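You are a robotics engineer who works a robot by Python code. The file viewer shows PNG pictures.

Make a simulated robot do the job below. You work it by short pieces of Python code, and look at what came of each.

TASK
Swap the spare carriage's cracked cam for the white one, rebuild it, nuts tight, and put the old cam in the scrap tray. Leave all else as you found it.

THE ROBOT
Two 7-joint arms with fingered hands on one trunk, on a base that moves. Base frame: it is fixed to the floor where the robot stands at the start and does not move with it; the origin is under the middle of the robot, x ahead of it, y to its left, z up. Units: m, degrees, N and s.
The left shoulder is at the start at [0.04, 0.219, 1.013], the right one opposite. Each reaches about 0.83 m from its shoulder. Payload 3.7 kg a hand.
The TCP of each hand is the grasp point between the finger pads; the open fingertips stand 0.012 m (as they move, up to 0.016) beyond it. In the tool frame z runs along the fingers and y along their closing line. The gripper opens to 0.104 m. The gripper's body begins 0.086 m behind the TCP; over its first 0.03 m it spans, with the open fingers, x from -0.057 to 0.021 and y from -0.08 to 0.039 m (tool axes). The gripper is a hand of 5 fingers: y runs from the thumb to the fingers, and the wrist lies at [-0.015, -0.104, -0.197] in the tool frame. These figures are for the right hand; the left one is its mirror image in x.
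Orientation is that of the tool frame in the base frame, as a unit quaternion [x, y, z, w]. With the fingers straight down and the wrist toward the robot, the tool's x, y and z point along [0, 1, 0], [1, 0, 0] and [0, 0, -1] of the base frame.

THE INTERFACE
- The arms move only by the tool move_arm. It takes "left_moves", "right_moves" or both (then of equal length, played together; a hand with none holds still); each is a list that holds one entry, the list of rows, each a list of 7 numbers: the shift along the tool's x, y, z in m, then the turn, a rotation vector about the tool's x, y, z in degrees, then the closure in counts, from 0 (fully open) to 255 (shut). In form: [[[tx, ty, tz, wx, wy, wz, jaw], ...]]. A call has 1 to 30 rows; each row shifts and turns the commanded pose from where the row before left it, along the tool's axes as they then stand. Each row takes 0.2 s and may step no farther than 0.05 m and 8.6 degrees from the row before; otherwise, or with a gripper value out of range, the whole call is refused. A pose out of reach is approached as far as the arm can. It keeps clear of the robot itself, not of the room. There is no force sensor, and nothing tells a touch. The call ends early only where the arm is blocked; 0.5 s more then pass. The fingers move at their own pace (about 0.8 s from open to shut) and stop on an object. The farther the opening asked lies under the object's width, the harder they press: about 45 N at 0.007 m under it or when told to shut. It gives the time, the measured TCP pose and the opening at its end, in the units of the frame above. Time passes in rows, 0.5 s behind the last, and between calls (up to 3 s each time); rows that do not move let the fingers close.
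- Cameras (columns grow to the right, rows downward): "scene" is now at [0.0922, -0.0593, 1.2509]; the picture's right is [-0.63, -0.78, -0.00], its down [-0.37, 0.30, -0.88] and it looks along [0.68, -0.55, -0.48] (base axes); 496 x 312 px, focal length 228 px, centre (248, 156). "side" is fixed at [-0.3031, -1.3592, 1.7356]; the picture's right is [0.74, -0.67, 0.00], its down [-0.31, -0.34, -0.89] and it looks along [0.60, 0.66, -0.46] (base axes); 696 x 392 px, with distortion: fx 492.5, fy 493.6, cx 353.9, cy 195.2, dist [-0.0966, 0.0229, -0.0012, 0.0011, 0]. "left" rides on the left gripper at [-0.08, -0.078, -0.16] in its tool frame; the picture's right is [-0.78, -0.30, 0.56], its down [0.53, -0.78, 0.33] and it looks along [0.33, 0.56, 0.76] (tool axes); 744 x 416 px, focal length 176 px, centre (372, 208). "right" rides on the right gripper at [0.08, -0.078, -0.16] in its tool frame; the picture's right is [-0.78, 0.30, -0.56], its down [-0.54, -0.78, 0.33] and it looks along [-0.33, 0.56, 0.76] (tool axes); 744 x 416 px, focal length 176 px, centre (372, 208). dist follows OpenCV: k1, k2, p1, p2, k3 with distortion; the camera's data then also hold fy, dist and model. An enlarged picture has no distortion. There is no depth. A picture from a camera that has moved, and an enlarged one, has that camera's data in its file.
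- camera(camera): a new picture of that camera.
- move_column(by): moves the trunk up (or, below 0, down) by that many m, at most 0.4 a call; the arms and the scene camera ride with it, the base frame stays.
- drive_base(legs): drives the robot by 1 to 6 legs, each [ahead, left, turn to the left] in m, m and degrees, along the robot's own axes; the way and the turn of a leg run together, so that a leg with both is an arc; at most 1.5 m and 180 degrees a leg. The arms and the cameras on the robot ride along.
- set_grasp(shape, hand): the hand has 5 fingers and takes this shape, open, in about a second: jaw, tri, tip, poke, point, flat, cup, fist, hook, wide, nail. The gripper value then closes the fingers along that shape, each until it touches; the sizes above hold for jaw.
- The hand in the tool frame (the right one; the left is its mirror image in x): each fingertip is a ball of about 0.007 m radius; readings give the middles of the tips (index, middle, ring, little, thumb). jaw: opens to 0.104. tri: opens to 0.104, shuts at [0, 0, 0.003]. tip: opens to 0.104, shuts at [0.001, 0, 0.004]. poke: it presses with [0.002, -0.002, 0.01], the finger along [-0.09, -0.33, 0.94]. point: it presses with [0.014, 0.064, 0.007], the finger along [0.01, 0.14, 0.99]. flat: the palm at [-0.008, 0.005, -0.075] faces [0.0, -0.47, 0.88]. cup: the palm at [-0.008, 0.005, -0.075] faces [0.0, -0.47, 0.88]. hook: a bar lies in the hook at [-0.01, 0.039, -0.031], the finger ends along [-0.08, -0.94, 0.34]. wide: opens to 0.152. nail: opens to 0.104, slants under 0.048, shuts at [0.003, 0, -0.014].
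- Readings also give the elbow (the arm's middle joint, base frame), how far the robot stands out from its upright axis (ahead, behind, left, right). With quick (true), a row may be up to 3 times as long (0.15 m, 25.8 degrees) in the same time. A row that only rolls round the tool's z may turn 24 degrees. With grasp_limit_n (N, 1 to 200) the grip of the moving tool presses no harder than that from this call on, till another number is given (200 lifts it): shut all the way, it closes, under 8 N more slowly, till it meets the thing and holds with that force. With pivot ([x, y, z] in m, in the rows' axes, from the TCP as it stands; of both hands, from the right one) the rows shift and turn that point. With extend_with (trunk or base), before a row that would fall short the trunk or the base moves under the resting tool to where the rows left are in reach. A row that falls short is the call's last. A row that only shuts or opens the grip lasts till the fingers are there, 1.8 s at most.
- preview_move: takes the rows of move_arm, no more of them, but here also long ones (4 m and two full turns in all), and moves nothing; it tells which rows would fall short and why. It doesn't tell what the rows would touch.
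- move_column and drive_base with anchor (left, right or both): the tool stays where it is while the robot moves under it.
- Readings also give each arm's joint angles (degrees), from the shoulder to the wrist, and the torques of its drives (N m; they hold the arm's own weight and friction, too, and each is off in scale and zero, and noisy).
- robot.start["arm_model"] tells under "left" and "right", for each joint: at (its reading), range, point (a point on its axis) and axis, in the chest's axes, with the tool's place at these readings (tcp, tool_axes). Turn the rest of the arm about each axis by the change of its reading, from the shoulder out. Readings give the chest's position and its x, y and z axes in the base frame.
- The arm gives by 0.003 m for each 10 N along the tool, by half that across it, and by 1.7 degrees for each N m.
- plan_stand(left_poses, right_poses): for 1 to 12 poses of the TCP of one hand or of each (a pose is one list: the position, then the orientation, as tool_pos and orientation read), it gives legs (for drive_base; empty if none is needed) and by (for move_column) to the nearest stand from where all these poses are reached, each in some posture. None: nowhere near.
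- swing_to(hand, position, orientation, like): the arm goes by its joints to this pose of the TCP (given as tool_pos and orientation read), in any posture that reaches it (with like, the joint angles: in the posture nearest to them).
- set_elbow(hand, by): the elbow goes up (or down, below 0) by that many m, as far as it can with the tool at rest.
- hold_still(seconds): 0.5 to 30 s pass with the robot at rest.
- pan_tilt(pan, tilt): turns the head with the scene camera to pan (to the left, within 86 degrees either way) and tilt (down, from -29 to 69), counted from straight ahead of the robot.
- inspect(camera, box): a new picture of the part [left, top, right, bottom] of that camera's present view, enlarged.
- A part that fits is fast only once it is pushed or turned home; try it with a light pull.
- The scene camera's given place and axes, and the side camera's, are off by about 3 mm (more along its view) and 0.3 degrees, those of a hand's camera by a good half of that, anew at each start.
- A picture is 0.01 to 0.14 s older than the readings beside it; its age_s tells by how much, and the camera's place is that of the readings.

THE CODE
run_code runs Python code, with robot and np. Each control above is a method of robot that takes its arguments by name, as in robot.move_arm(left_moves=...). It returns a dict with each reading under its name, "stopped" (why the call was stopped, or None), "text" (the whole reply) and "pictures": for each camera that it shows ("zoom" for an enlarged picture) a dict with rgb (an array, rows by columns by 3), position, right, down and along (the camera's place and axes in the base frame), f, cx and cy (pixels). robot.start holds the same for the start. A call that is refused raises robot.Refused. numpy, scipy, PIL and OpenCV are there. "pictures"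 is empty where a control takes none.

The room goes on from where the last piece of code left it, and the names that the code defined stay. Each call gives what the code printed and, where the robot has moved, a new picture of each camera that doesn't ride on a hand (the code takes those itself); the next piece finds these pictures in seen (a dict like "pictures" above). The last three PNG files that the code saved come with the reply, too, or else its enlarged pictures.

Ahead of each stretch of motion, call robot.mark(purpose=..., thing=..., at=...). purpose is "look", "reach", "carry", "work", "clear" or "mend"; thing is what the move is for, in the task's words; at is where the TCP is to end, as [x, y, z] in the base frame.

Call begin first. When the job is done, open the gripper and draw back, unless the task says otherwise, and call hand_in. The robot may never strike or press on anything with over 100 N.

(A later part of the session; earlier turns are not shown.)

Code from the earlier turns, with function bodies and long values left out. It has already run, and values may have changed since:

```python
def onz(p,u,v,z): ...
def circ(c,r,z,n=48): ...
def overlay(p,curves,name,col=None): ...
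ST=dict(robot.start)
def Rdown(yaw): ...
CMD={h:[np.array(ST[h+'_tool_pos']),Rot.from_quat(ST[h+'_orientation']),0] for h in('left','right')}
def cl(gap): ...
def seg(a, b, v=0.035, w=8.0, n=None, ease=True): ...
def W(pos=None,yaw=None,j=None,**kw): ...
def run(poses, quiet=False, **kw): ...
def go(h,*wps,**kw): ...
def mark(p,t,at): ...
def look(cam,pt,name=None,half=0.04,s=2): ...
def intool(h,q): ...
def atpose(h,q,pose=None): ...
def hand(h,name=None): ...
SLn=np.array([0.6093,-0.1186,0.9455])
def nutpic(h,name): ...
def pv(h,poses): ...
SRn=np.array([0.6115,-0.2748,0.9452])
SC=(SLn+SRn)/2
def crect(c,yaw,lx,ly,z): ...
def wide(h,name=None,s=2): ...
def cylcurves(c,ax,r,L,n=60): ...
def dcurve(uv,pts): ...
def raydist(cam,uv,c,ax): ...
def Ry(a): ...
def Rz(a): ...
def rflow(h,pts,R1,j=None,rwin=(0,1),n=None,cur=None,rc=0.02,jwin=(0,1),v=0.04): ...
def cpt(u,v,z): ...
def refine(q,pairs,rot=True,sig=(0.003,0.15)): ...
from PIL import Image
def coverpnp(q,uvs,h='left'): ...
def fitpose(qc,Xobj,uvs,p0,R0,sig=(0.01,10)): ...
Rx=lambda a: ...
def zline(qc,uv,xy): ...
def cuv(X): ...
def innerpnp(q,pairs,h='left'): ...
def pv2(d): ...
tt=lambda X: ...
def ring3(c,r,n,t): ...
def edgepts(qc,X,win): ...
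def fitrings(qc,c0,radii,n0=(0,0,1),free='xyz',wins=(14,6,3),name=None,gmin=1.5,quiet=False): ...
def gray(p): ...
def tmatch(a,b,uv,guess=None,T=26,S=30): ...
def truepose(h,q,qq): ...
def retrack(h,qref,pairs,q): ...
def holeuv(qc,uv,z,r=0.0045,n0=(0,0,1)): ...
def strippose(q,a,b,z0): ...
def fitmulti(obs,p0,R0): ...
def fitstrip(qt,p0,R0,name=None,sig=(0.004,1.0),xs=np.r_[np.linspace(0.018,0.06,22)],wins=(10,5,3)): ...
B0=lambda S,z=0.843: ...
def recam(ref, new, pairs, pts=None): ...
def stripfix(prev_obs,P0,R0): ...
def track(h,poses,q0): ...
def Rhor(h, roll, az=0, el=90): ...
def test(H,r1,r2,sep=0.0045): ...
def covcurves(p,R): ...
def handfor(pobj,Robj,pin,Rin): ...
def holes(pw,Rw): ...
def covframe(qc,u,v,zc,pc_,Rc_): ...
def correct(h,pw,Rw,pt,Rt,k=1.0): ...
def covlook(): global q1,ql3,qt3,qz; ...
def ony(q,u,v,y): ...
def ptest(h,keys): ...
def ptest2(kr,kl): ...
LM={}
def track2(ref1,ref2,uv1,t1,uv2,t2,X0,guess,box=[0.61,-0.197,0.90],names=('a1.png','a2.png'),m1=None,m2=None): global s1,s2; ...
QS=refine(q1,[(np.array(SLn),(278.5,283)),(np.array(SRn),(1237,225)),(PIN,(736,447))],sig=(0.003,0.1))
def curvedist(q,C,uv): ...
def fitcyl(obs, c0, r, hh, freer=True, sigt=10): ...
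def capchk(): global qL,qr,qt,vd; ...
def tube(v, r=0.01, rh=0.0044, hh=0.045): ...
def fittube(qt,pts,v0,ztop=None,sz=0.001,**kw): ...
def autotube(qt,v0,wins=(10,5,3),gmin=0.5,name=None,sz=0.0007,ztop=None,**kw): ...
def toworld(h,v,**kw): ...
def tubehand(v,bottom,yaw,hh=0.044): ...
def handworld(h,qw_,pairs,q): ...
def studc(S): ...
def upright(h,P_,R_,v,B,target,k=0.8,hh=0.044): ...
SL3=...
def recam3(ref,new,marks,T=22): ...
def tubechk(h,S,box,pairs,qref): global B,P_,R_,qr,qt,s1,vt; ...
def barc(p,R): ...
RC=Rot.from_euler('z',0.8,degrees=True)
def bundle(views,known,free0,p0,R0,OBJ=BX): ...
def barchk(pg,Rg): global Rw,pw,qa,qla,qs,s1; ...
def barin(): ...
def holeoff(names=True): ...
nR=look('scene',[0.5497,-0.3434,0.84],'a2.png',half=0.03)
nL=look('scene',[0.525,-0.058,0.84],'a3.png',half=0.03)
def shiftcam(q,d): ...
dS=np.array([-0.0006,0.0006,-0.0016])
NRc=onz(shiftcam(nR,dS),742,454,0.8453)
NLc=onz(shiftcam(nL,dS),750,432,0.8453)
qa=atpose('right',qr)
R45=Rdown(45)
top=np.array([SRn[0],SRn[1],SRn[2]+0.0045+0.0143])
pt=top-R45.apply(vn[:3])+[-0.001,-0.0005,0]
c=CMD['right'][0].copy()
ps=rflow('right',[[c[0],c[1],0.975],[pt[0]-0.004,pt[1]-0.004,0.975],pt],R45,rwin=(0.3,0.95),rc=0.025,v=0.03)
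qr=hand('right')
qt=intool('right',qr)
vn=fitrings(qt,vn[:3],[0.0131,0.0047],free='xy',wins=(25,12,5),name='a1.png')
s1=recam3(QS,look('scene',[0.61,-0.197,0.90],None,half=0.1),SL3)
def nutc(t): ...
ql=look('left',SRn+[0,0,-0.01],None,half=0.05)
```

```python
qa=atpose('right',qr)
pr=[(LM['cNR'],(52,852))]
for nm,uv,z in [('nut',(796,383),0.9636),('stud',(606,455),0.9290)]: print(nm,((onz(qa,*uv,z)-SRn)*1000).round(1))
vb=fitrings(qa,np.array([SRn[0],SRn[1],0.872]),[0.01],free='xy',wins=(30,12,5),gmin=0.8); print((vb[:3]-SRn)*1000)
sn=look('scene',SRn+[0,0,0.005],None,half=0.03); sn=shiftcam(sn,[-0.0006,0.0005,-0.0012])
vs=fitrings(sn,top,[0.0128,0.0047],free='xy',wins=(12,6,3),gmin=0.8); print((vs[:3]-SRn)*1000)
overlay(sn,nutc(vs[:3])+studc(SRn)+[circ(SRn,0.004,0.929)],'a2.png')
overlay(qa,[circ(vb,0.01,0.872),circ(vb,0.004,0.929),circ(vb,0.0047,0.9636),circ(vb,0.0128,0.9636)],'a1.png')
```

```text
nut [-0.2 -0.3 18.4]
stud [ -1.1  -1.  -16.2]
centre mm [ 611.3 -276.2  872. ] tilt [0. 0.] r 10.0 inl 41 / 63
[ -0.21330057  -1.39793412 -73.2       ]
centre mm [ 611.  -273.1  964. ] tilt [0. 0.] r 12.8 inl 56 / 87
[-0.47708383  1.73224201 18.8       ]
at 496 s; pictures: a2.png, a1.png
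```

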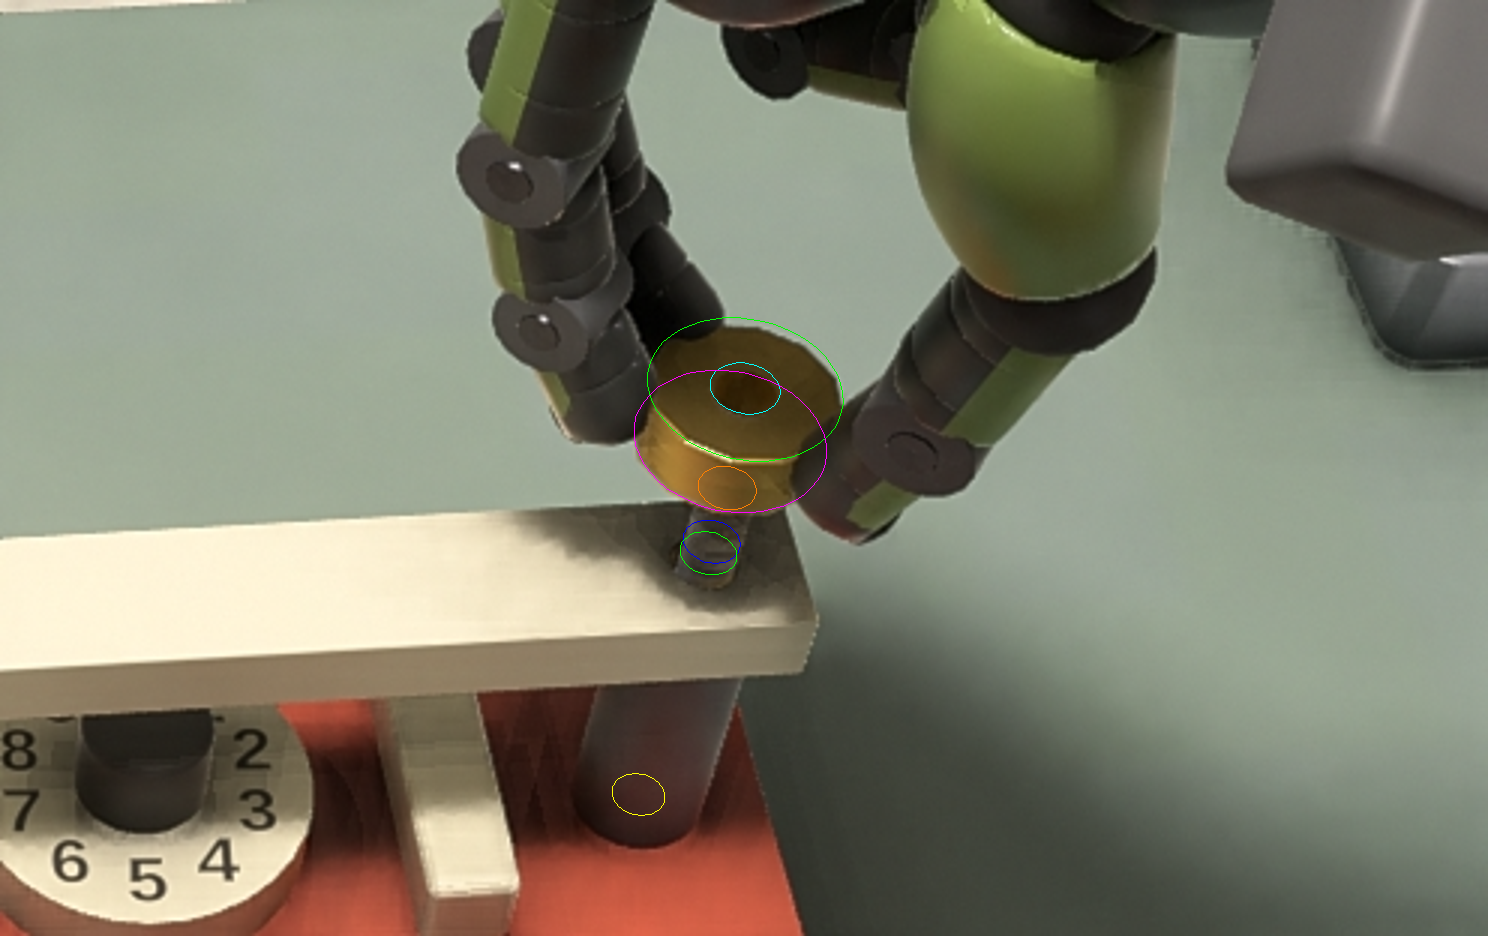

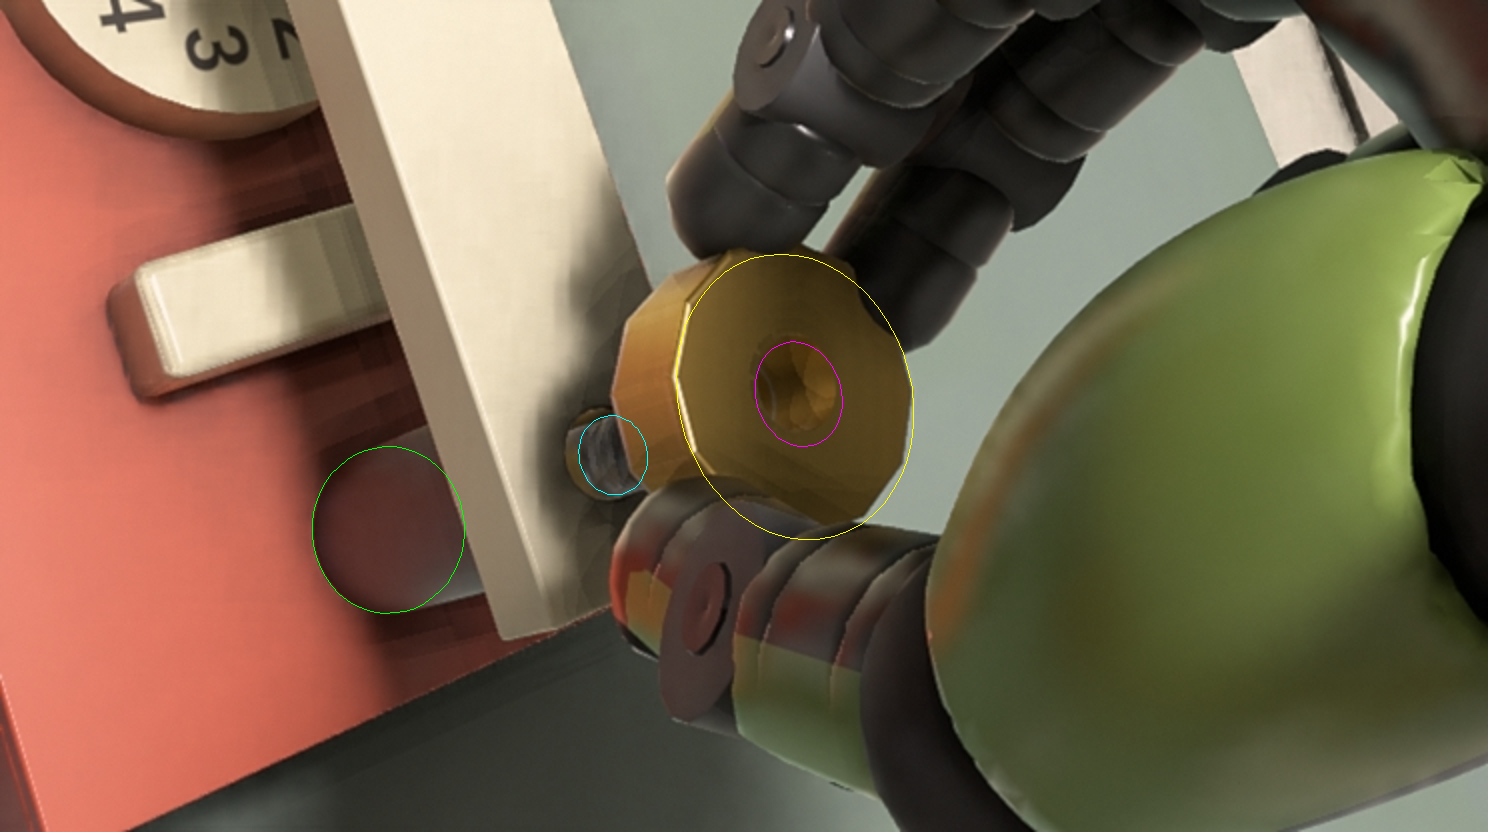

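```python
c=CMD['right'][0].copy()
go('right',W(c+[0,-0.0008,-0.002],n=1),W(c+[0,-0.0008,-0.011],n=4))
def nutlook(h,S,zt,tag=True):
    global qr,qa,sn
    qr=hand(h); qa=atpose(h,qr)
    overlay(qa,[circ(S,0.01,0.872),circ(S,0.004,0.929),circ(S,0.003,S[2]),circ(S,0.0128,zt)],'a1.png')
    sn=shiftcam(look('scene',S+[0,0,0.0],None,half=0.03),[-0.0006,0.0005,-0.0013])
    overlay(sn,[circ(S,0.003,S[2]),circ(S,0.0128,zt),circ(S,0.0128,zt-0.0105)],'a2.png')
nutlook('right',SRn,0.953)
```

```text
right t 497.5 pos [ 0.6106 -0.2734  0.9507] yaw 44.6 err mm [-0.6  0.6  0. ] rot [ 0.11 -0.04 -0.39] gap 0.0177 q [69, 58, -69, 116, 74, -61, 12]
   tips [[9.6, 14.3, 4.2], [-8.3, 15.3, 3.9], [-24.6, -3.4, -64.8], [-36.4, -5.0, -70.8], [-0.1, -18.4, 3.1]] tq [11.65, 2.71, 6.54, 0.62, -0.4, 0.75, 0.02]
at 498 s; pictures: scene, side, a1.png, a2.png
```

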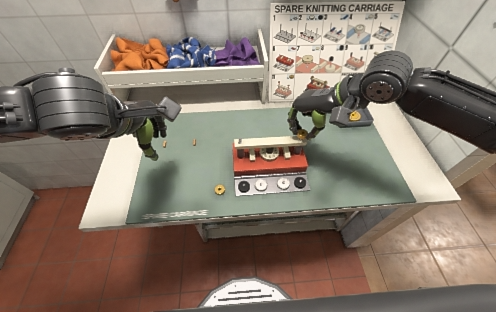

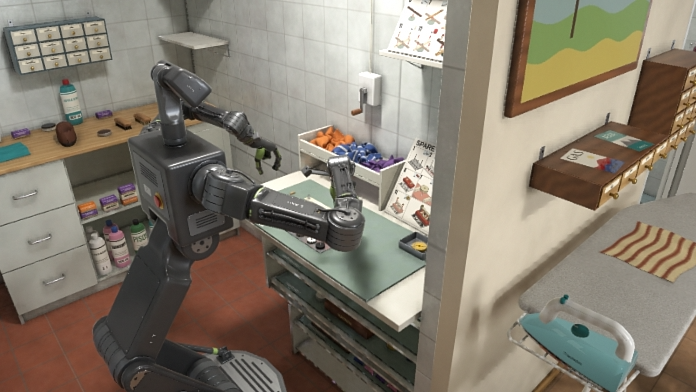

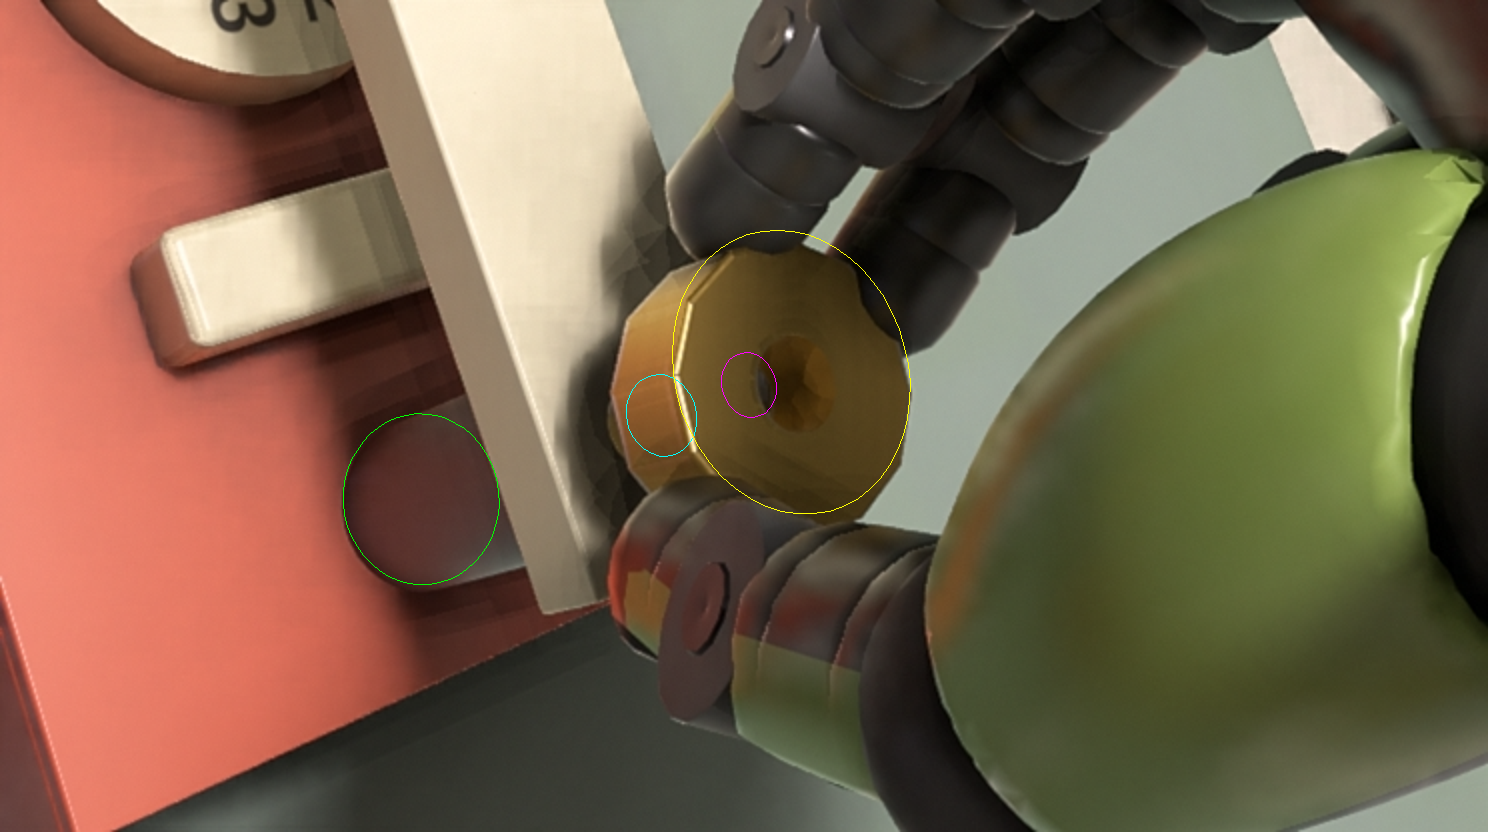

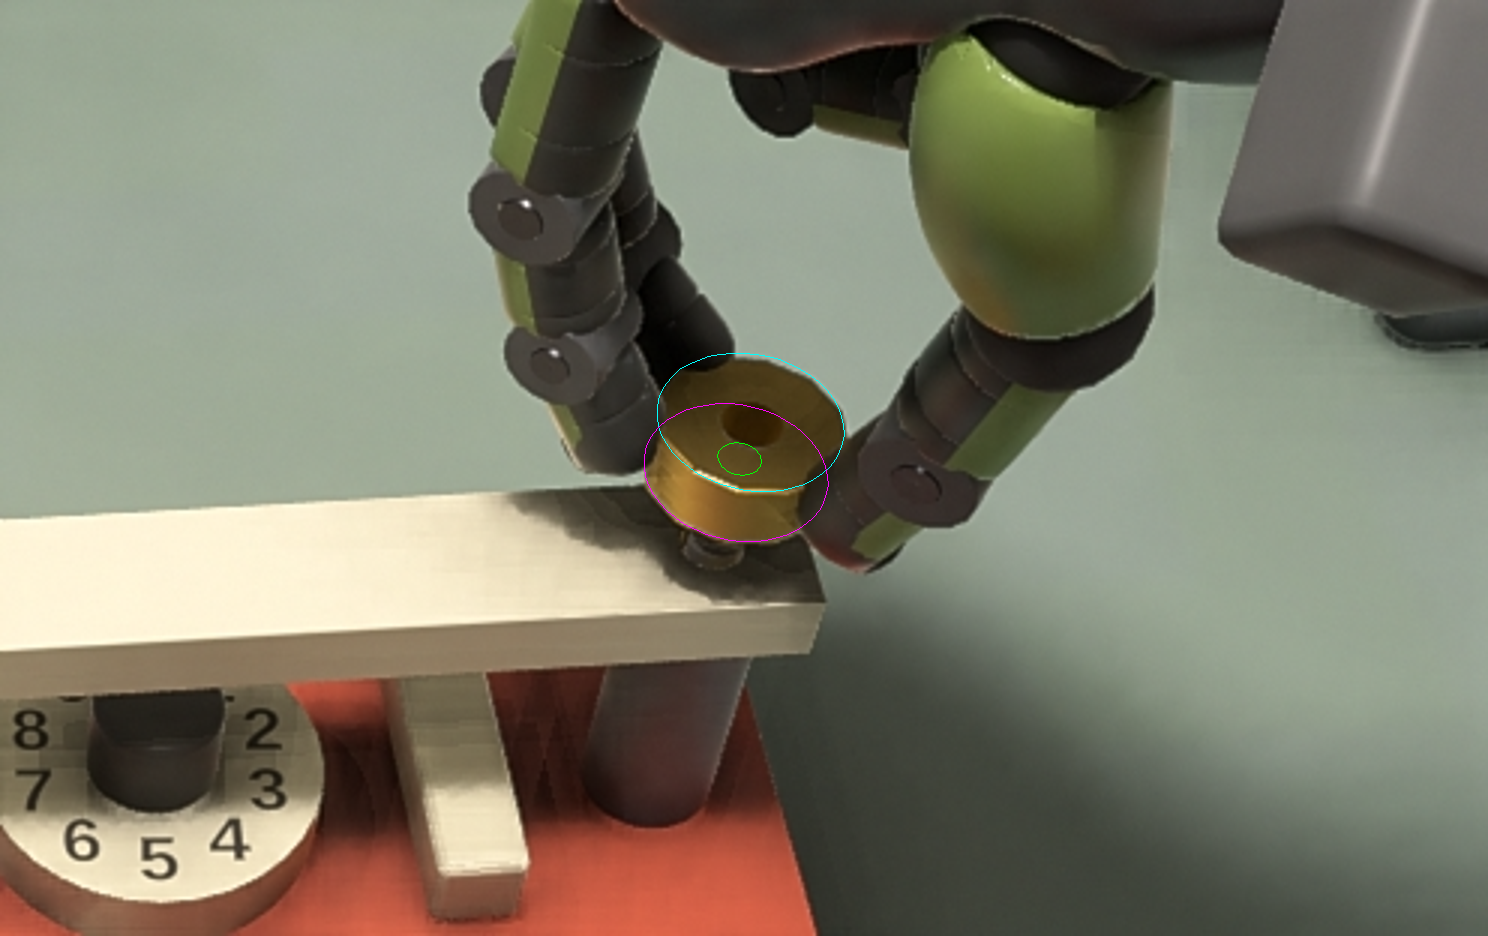

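```python
c=CMD['right'][0].copy()
go('right',W(c+[0,0,-0.0055],n=3))
nutlook('right',SRn,0.948)
c=CMD['right'][0].copy()
ps=[[c,Rdown(y),255] for y in list(np.linspace(45,-30,5))+list(np.linspace(-30,150,9))]
print(pv('right',ps))
ps=[[c,Rdown(y),255] for y in list(np.linspace(45,-60,6))+list(np.linspace(-60,180,12))]
print(pv('right',ps))
```

```text
right t 498.6 pos [ 0.6114 -0.273   0.9467] yaw 44.6 err mm [0.2 1.  1.5] rot [ 0.15  0.06 -0.39] gap 0.0173 q [69, 58, -70, 116, 73, -60, 12]
   tips [[9.6, 14.3, 4.2], [-9.1, 14.0, 3.5], [-24.6, -3.4, -64.8], [-36.4, -5.0, -70.8], [-0.1, -18.4, 3.1]] tq [11.39, 1.65, 6.35, 0.3, -0.43, 0.96, 0.01]
True
True
at 499 s; pictures: scene, side, a1.png, a2.png
```

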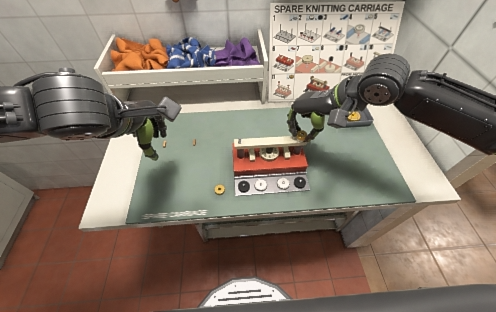

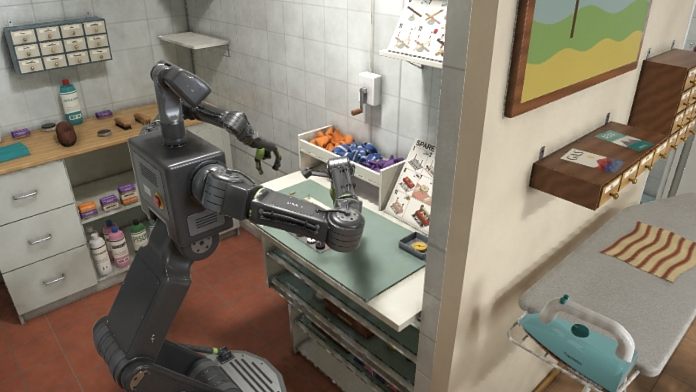

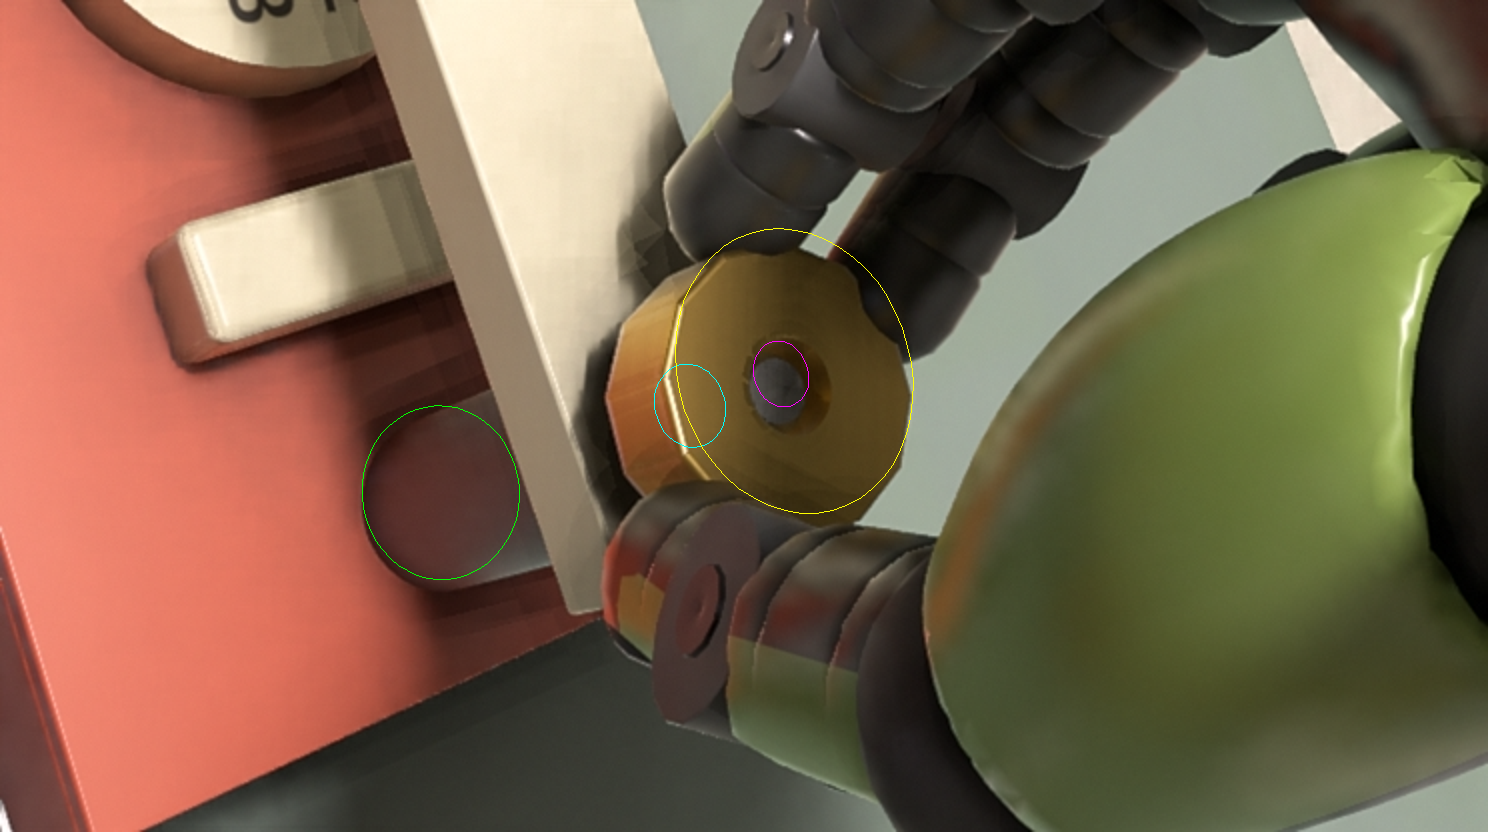

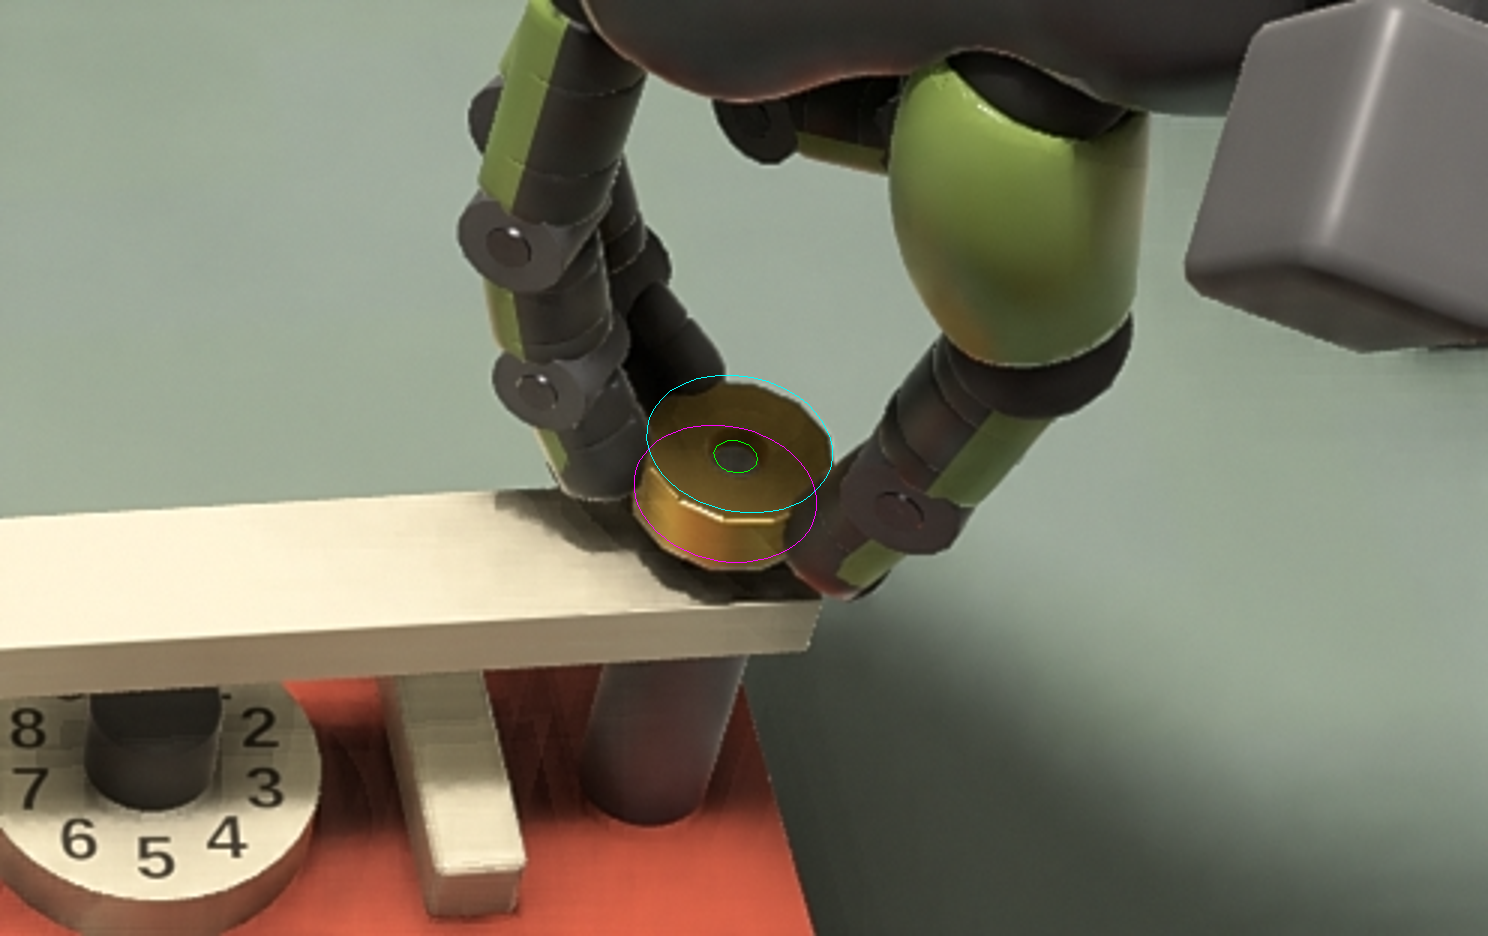

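```python
OFFN={'right':np.array([-0.0005,-0.0017,0]),'left':np.array([0.0005,-0.0017,0])}
def npose(h,C,y,z,j): 
    R=Rdown(y); p=np.array([C[0],C[1],z])-R.apply(OFFN[h]); return [p,R,j]
def arc(h,C,y0,y1,z0,z1,j,step=22.6):
    n=int(np.ceil(abs(y1-y0)/step)); return [npose(h,C,y0+(y1-y0)*(i+1)/n,z0+(z1-z0)*(i+1)/n,j) for i in range(n)]
CR=np.array([0.6111,-0.2754])
mark('work','right nut',[CR[0],CR[1],0.941])
z=CMD['right'][0][2]
ps=arc('right',CR,45,-30,z,z-0.0007,255,step=15.1)
try: run({'right':ps})
except robot.Refused as e: print('refused',e)
nutlook('right',SRn,0.946)
```

```text
right t 500.0 pos [ 0.6142 -0.275   0.9457] yaw -30.0 err mm [1.4 0.8 1.2] rot [0.1  0.06 0.  ] gap 0.0171 q [69, 40, -73, 120, 40, -109, 97]
   tips [[9.0, 12.5, 3.4], [-9.1, 14.0, 3.5], [-24.6, -3.4, -64.8], [-36.4, -5.0, -70.8], [-1.1, -19.6, 3.3]] tq [13.28, 1.88, 5.03, -0.05, -1.42, -0.15, 0.17]
at 500 s; pictures: scene, side, a1.png, a2.png
```

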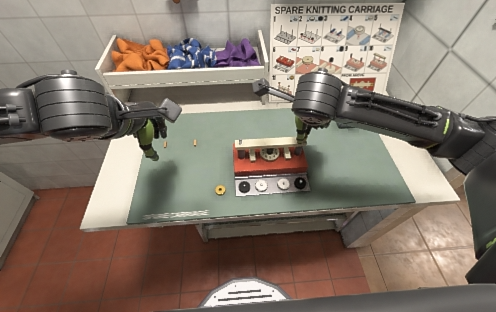

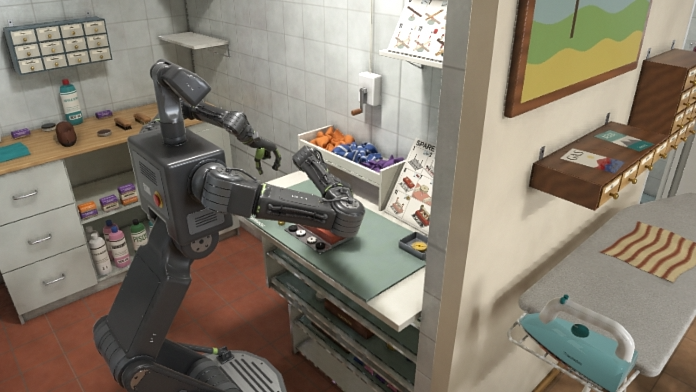

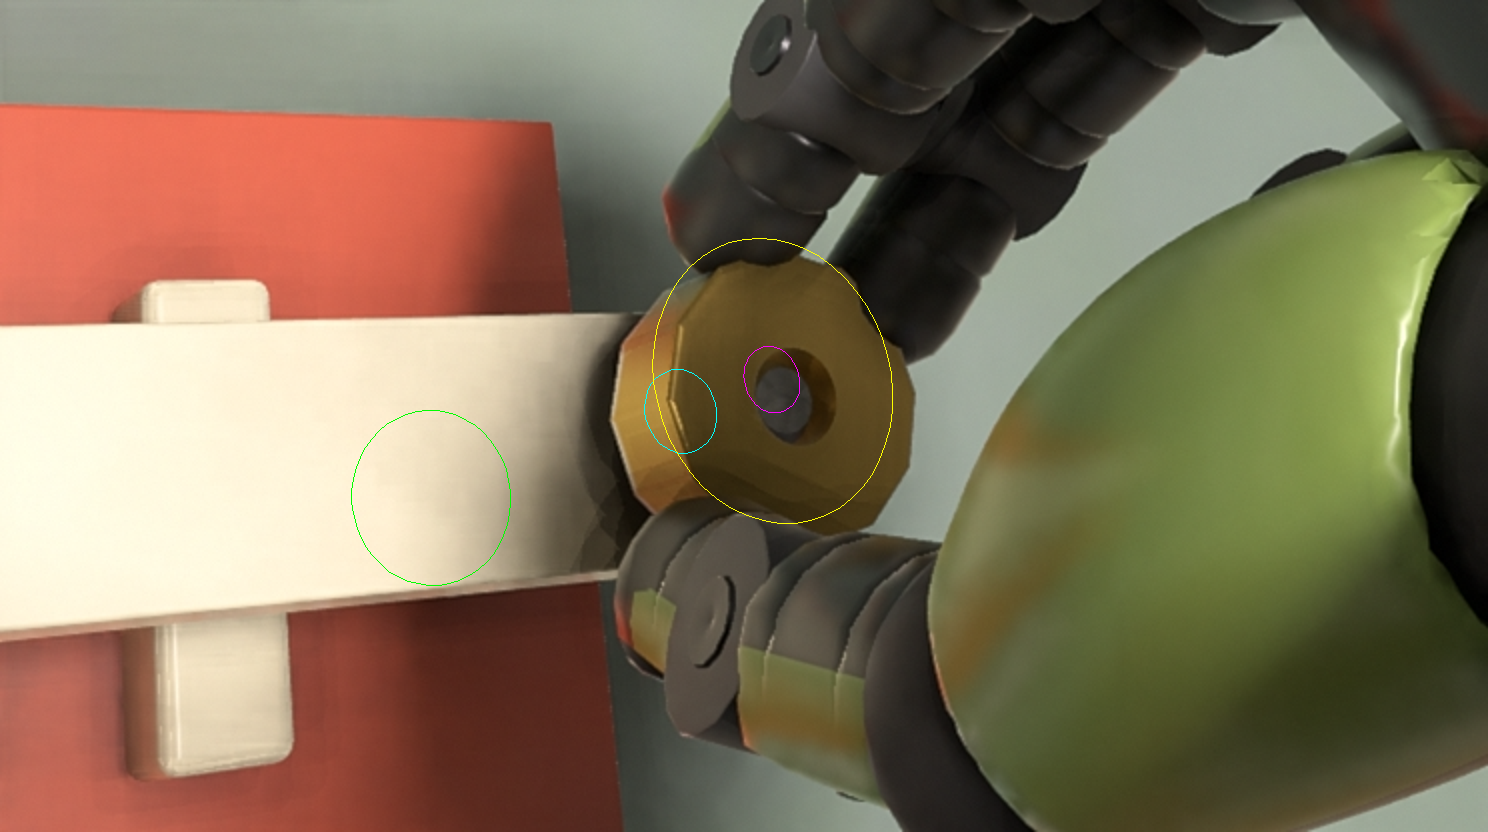

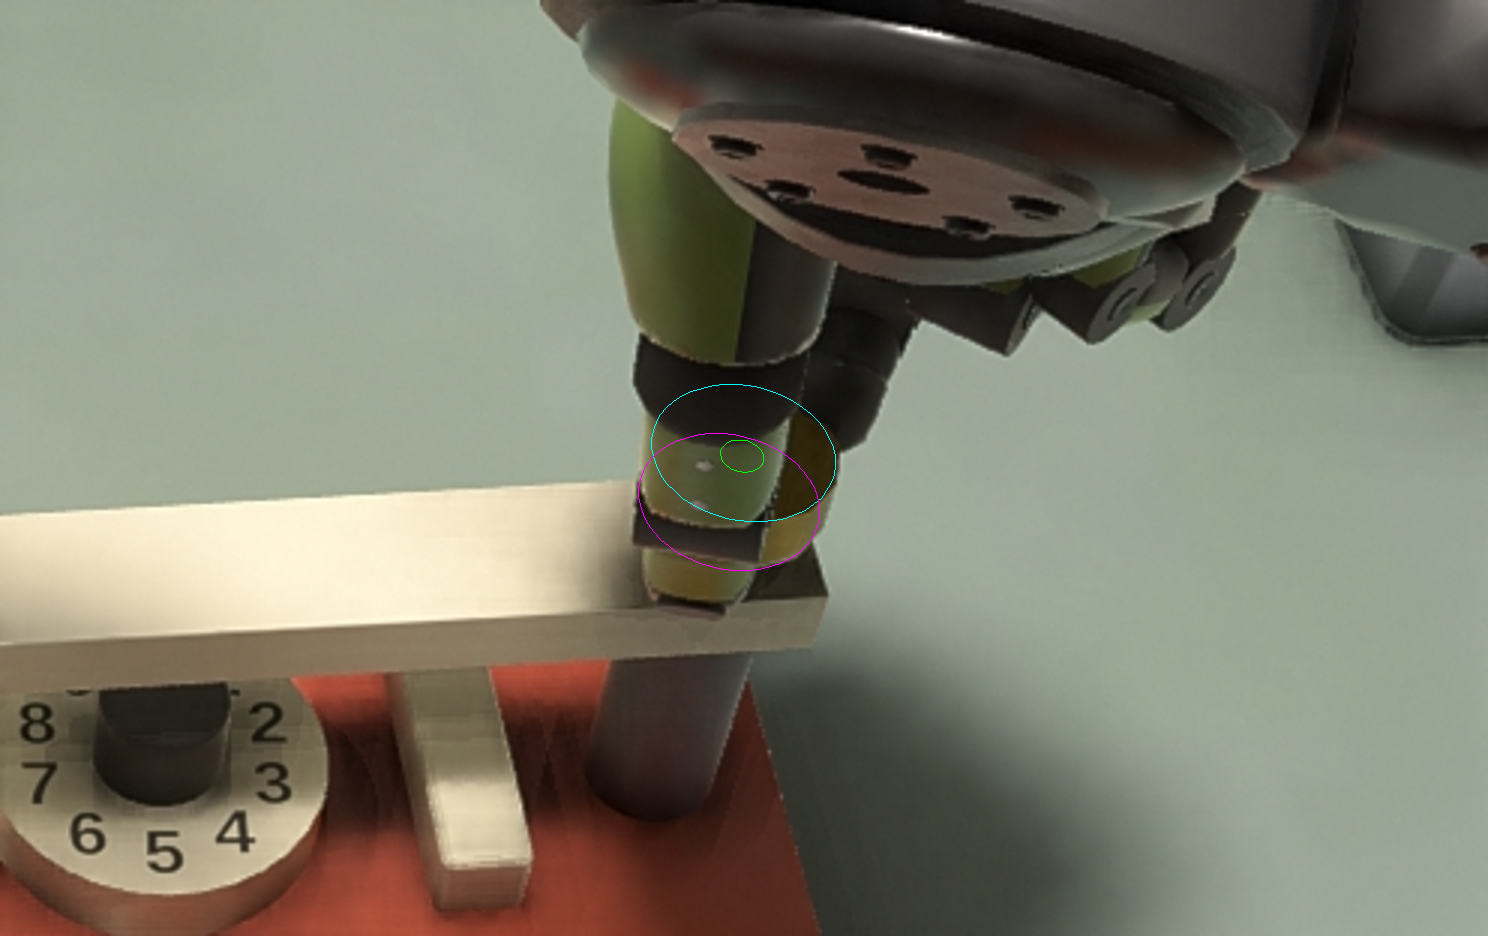

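```python
def tstroke(h,C,y0,y1,z,dz,force=12,gap=0.042,yprev=None):
    p=CMD[h]; yprev=y1 if yprev is None else yprev
    ps=[[p[0],p[1],cl(gap)]]+arc(h,C,yprev,y0,p[0][2],z,cl(gap))
    ps+=[[ps[-1][0],ps[-1][1],255]]+arc(h,C,y0,y1,z,z+dz,255)
    return run({h:ps},grasp_limit_n=force)
CR=np.array([0.6105,-0.2755])
try: tstroke('right',CR,150,-30,0.9450,-0.0012)
except robot.Refused as e: print('refused',e)
nutlook('right',SRn,0.946)
```

```text
right t 506.8 pos [ 0.6132 -0.2738  0.9461] yaw -30.1 err mm [1.  2.1 2.3] rot [ 0.56 -0.74 -0.1 ] gap 0.0173 q [76, 41, -80, 121, 44, -105, 102]
   tips [[7.2, 13.6, 4.5], [-9.2, 15.3, 4.0], [-24.2, -3.5, -65.7], [-37.2, -6.0, -71.8], [-2.6, -18.8, 2.7]] tq [13.2, 0.42, 6.0, 0.33, -1.07, -0.13, 0.1]
at 507 s; pictures: scene, side, a1.png, a2.png
```

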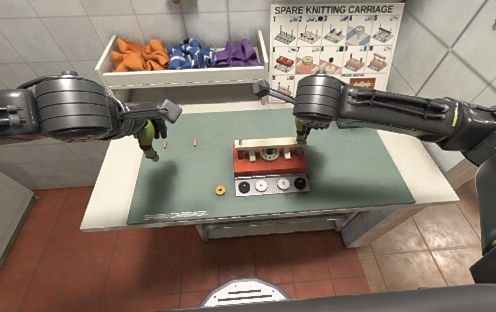

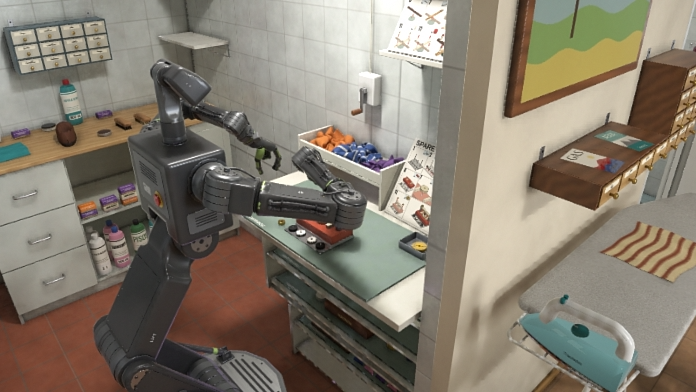

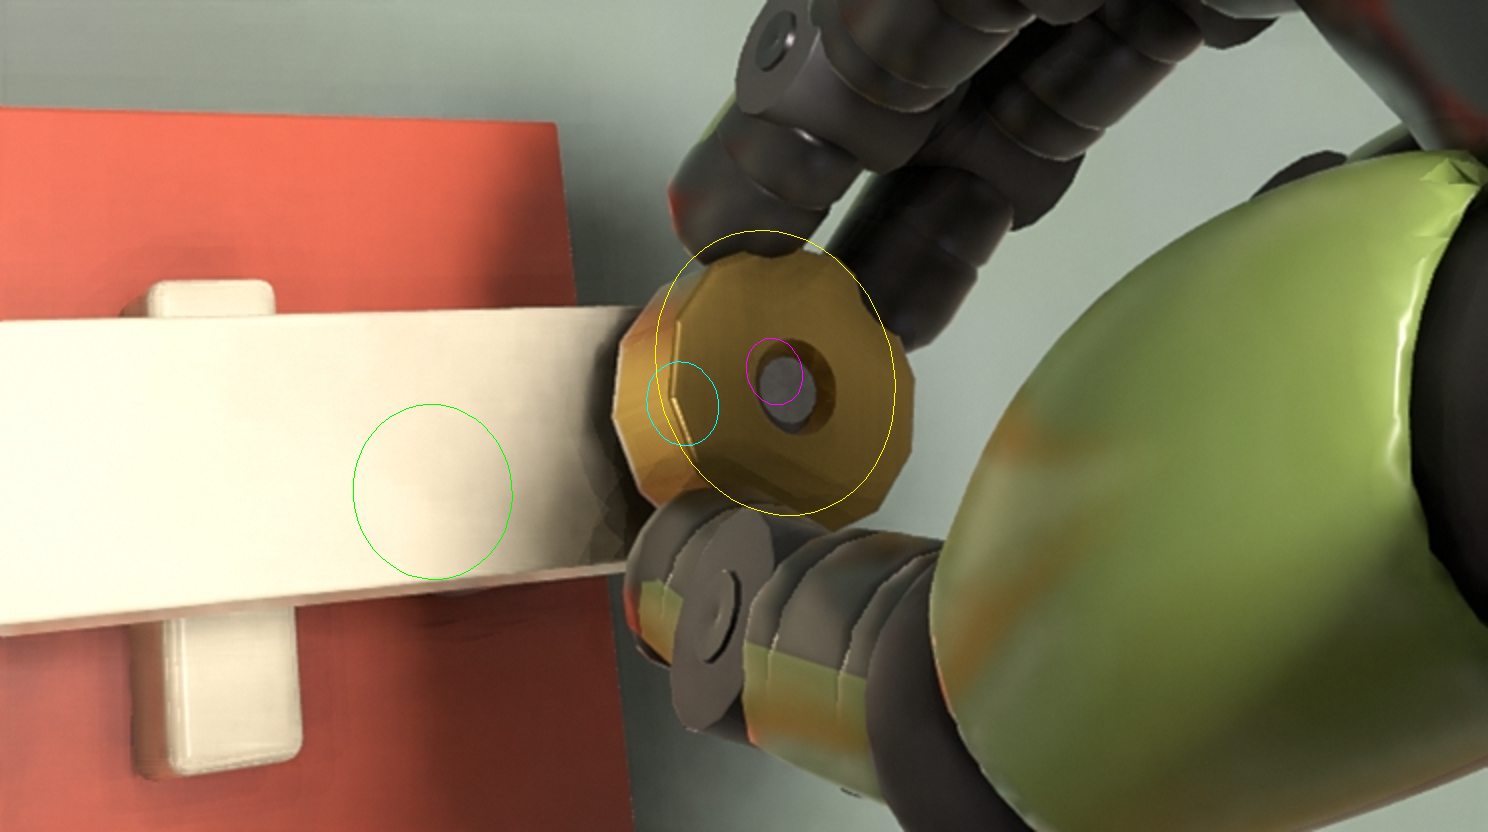

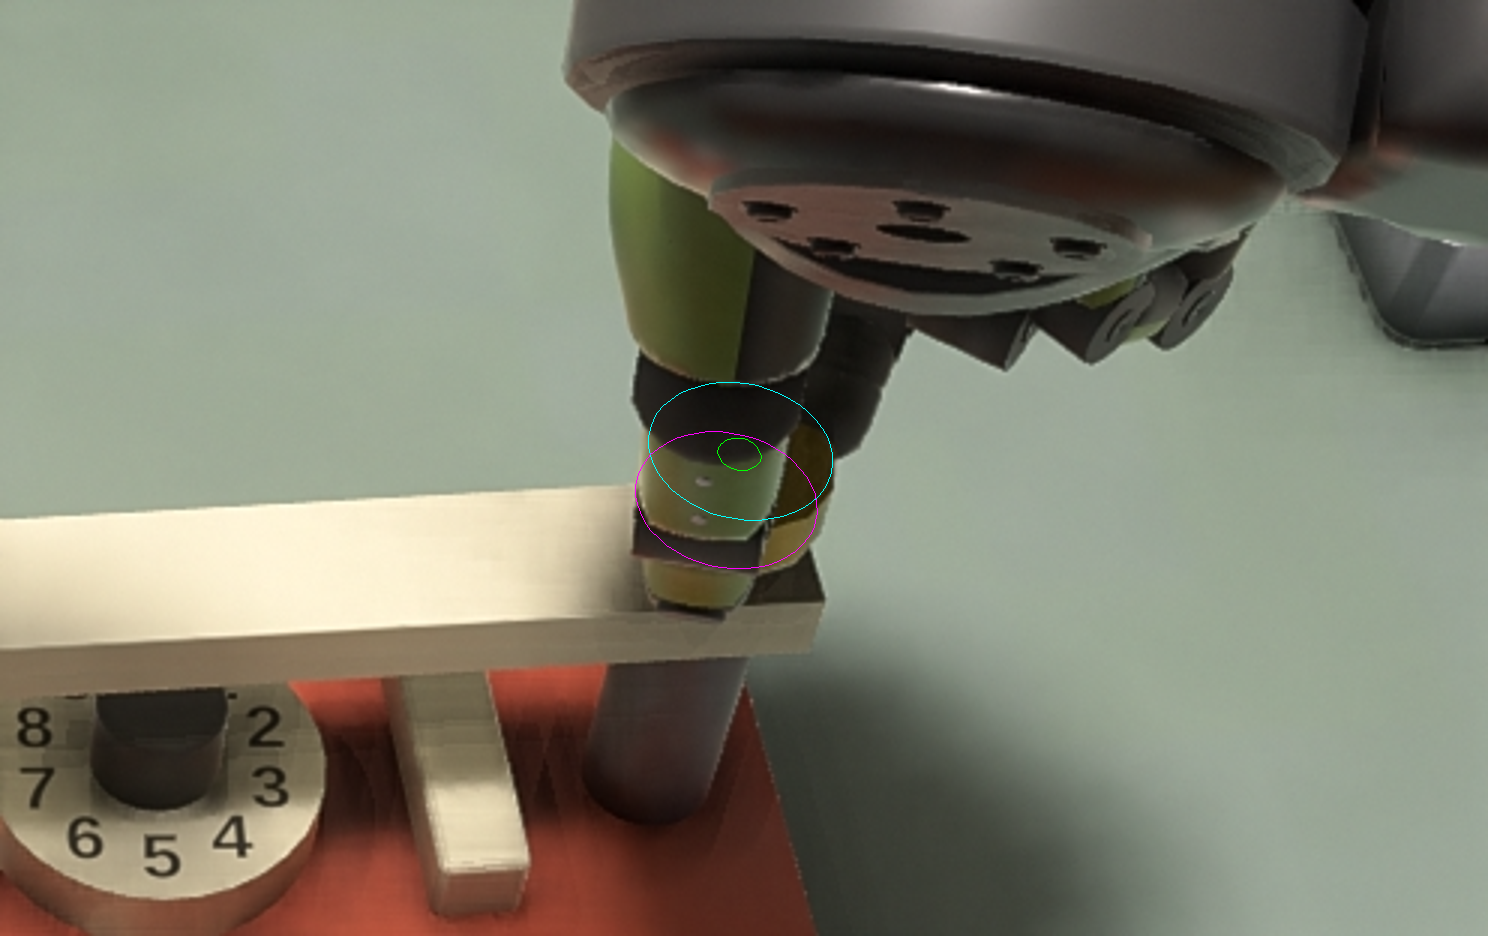

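```python
crops=[]
def nutcrop(h):
    q=hand(h); box=(560,200,1000,580) if h=='right' else (488,200,928,580)
    im=Image.fromarray(q['rgb']).crop(box); a=np.array(im).astype(float); a=255*(a/255)**0.7
    crops.append(Image.fromarray(a.astype('uint8'))); return q
def sheet(name,k=6):
    ims=crops[-k:]; w,hh=ims[0].size; S_=Image.new('RGB',(w*3,hh*((len(ims)+2)//3)))
    for i,im in enumerate(ims): S_.paste(im,(w*(i%3),hh*(i//3)))
    S_.save(name)
nutcrop('right')
for z in (0.9446,0.9440,0.9434,0.9428):
    tstroke('right',CR,150,-30,z,-0.0008); nutcrop('right')
sheet('a3.png')
```

```text
right t 513.2 pos [ 0.6117 -0.2751  0.9457] yaw -30.0 err mm [-0.5  0.8  1.9] rot [0.51 0.03 0.  ] gap 0.0206 q [83, 42, -88, 121, 48, -102, 106]
   tips [[7.5, 15.9, 2.9], [-9.1, 16.4, 3.2], [-24.2, -3.5, -65.7], [-37.2, -4.9, -70.8], [-2.5, -17.2, 2.4]] tq [14.59, 0.23, 7.11, -1.22, -2.11, 0.18, 0.29]
right t 519.5 pos [ 0.6122 -0.2753  0.943 ] yaw -30.4 err mm [-0.   0.6 -0.2] rot [ 0.44 -0.54 -0.41] gap 0.018 q [90, 41, -96, 121, 51, -97, 110]
   tips [[8.0, 14.2, 2.5], [-9.2, 13.8, 3.5], [-24.2, -3.5, -65.7], [-36.6, -5.3, -69.4], [-0.7, -19.9, 2.8]] tq [13.96, -0.7, 6.7, -1.02, -1.88, 0.37, 0.33]
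right t 526.3 pos [ 0.6119 -0.2747  0.9441] yaw -30.0 err mm [-0.3  1.2  1.5] rot [ 0.33 -0.34  0.  ] gap 0.0163 q [94, 41, -101, 121, 53, -94, 112]
   tips [[9.1, 13.3, 3.9], [-9.3, 13.8, 2.9], [-24.2, -3.5, -65.7], [-37.7, -6.5, -70.4], [-1.3, -18.8, 3.0]] tq [14.26, -0.73, 6.42, -1.03, -1.42, -0.17, 0.18]
right t 532.9 pos [ 0.612  -0.2777  0.9424] yaw -30.3 err mm [-0.2 -1.8  0.4] rot [ 0.19 -0.55 -0.25] gap 0.0169 q [94, 41, -101, 121, 53, -95, 112]
   tips [[9.4, 15.2, 4.0], [-8.8, 12.7, 2.6], [-25.2, -5.3, -64.7], [-37.7, -6.5, -70.4], [-1.9, -19.9, 2.6]] tq [13.63, -1.84, 6.68, -0.97, -1.57, 0.58, 0.32]
at 533 s; pictures: scene, side, a3.png
```

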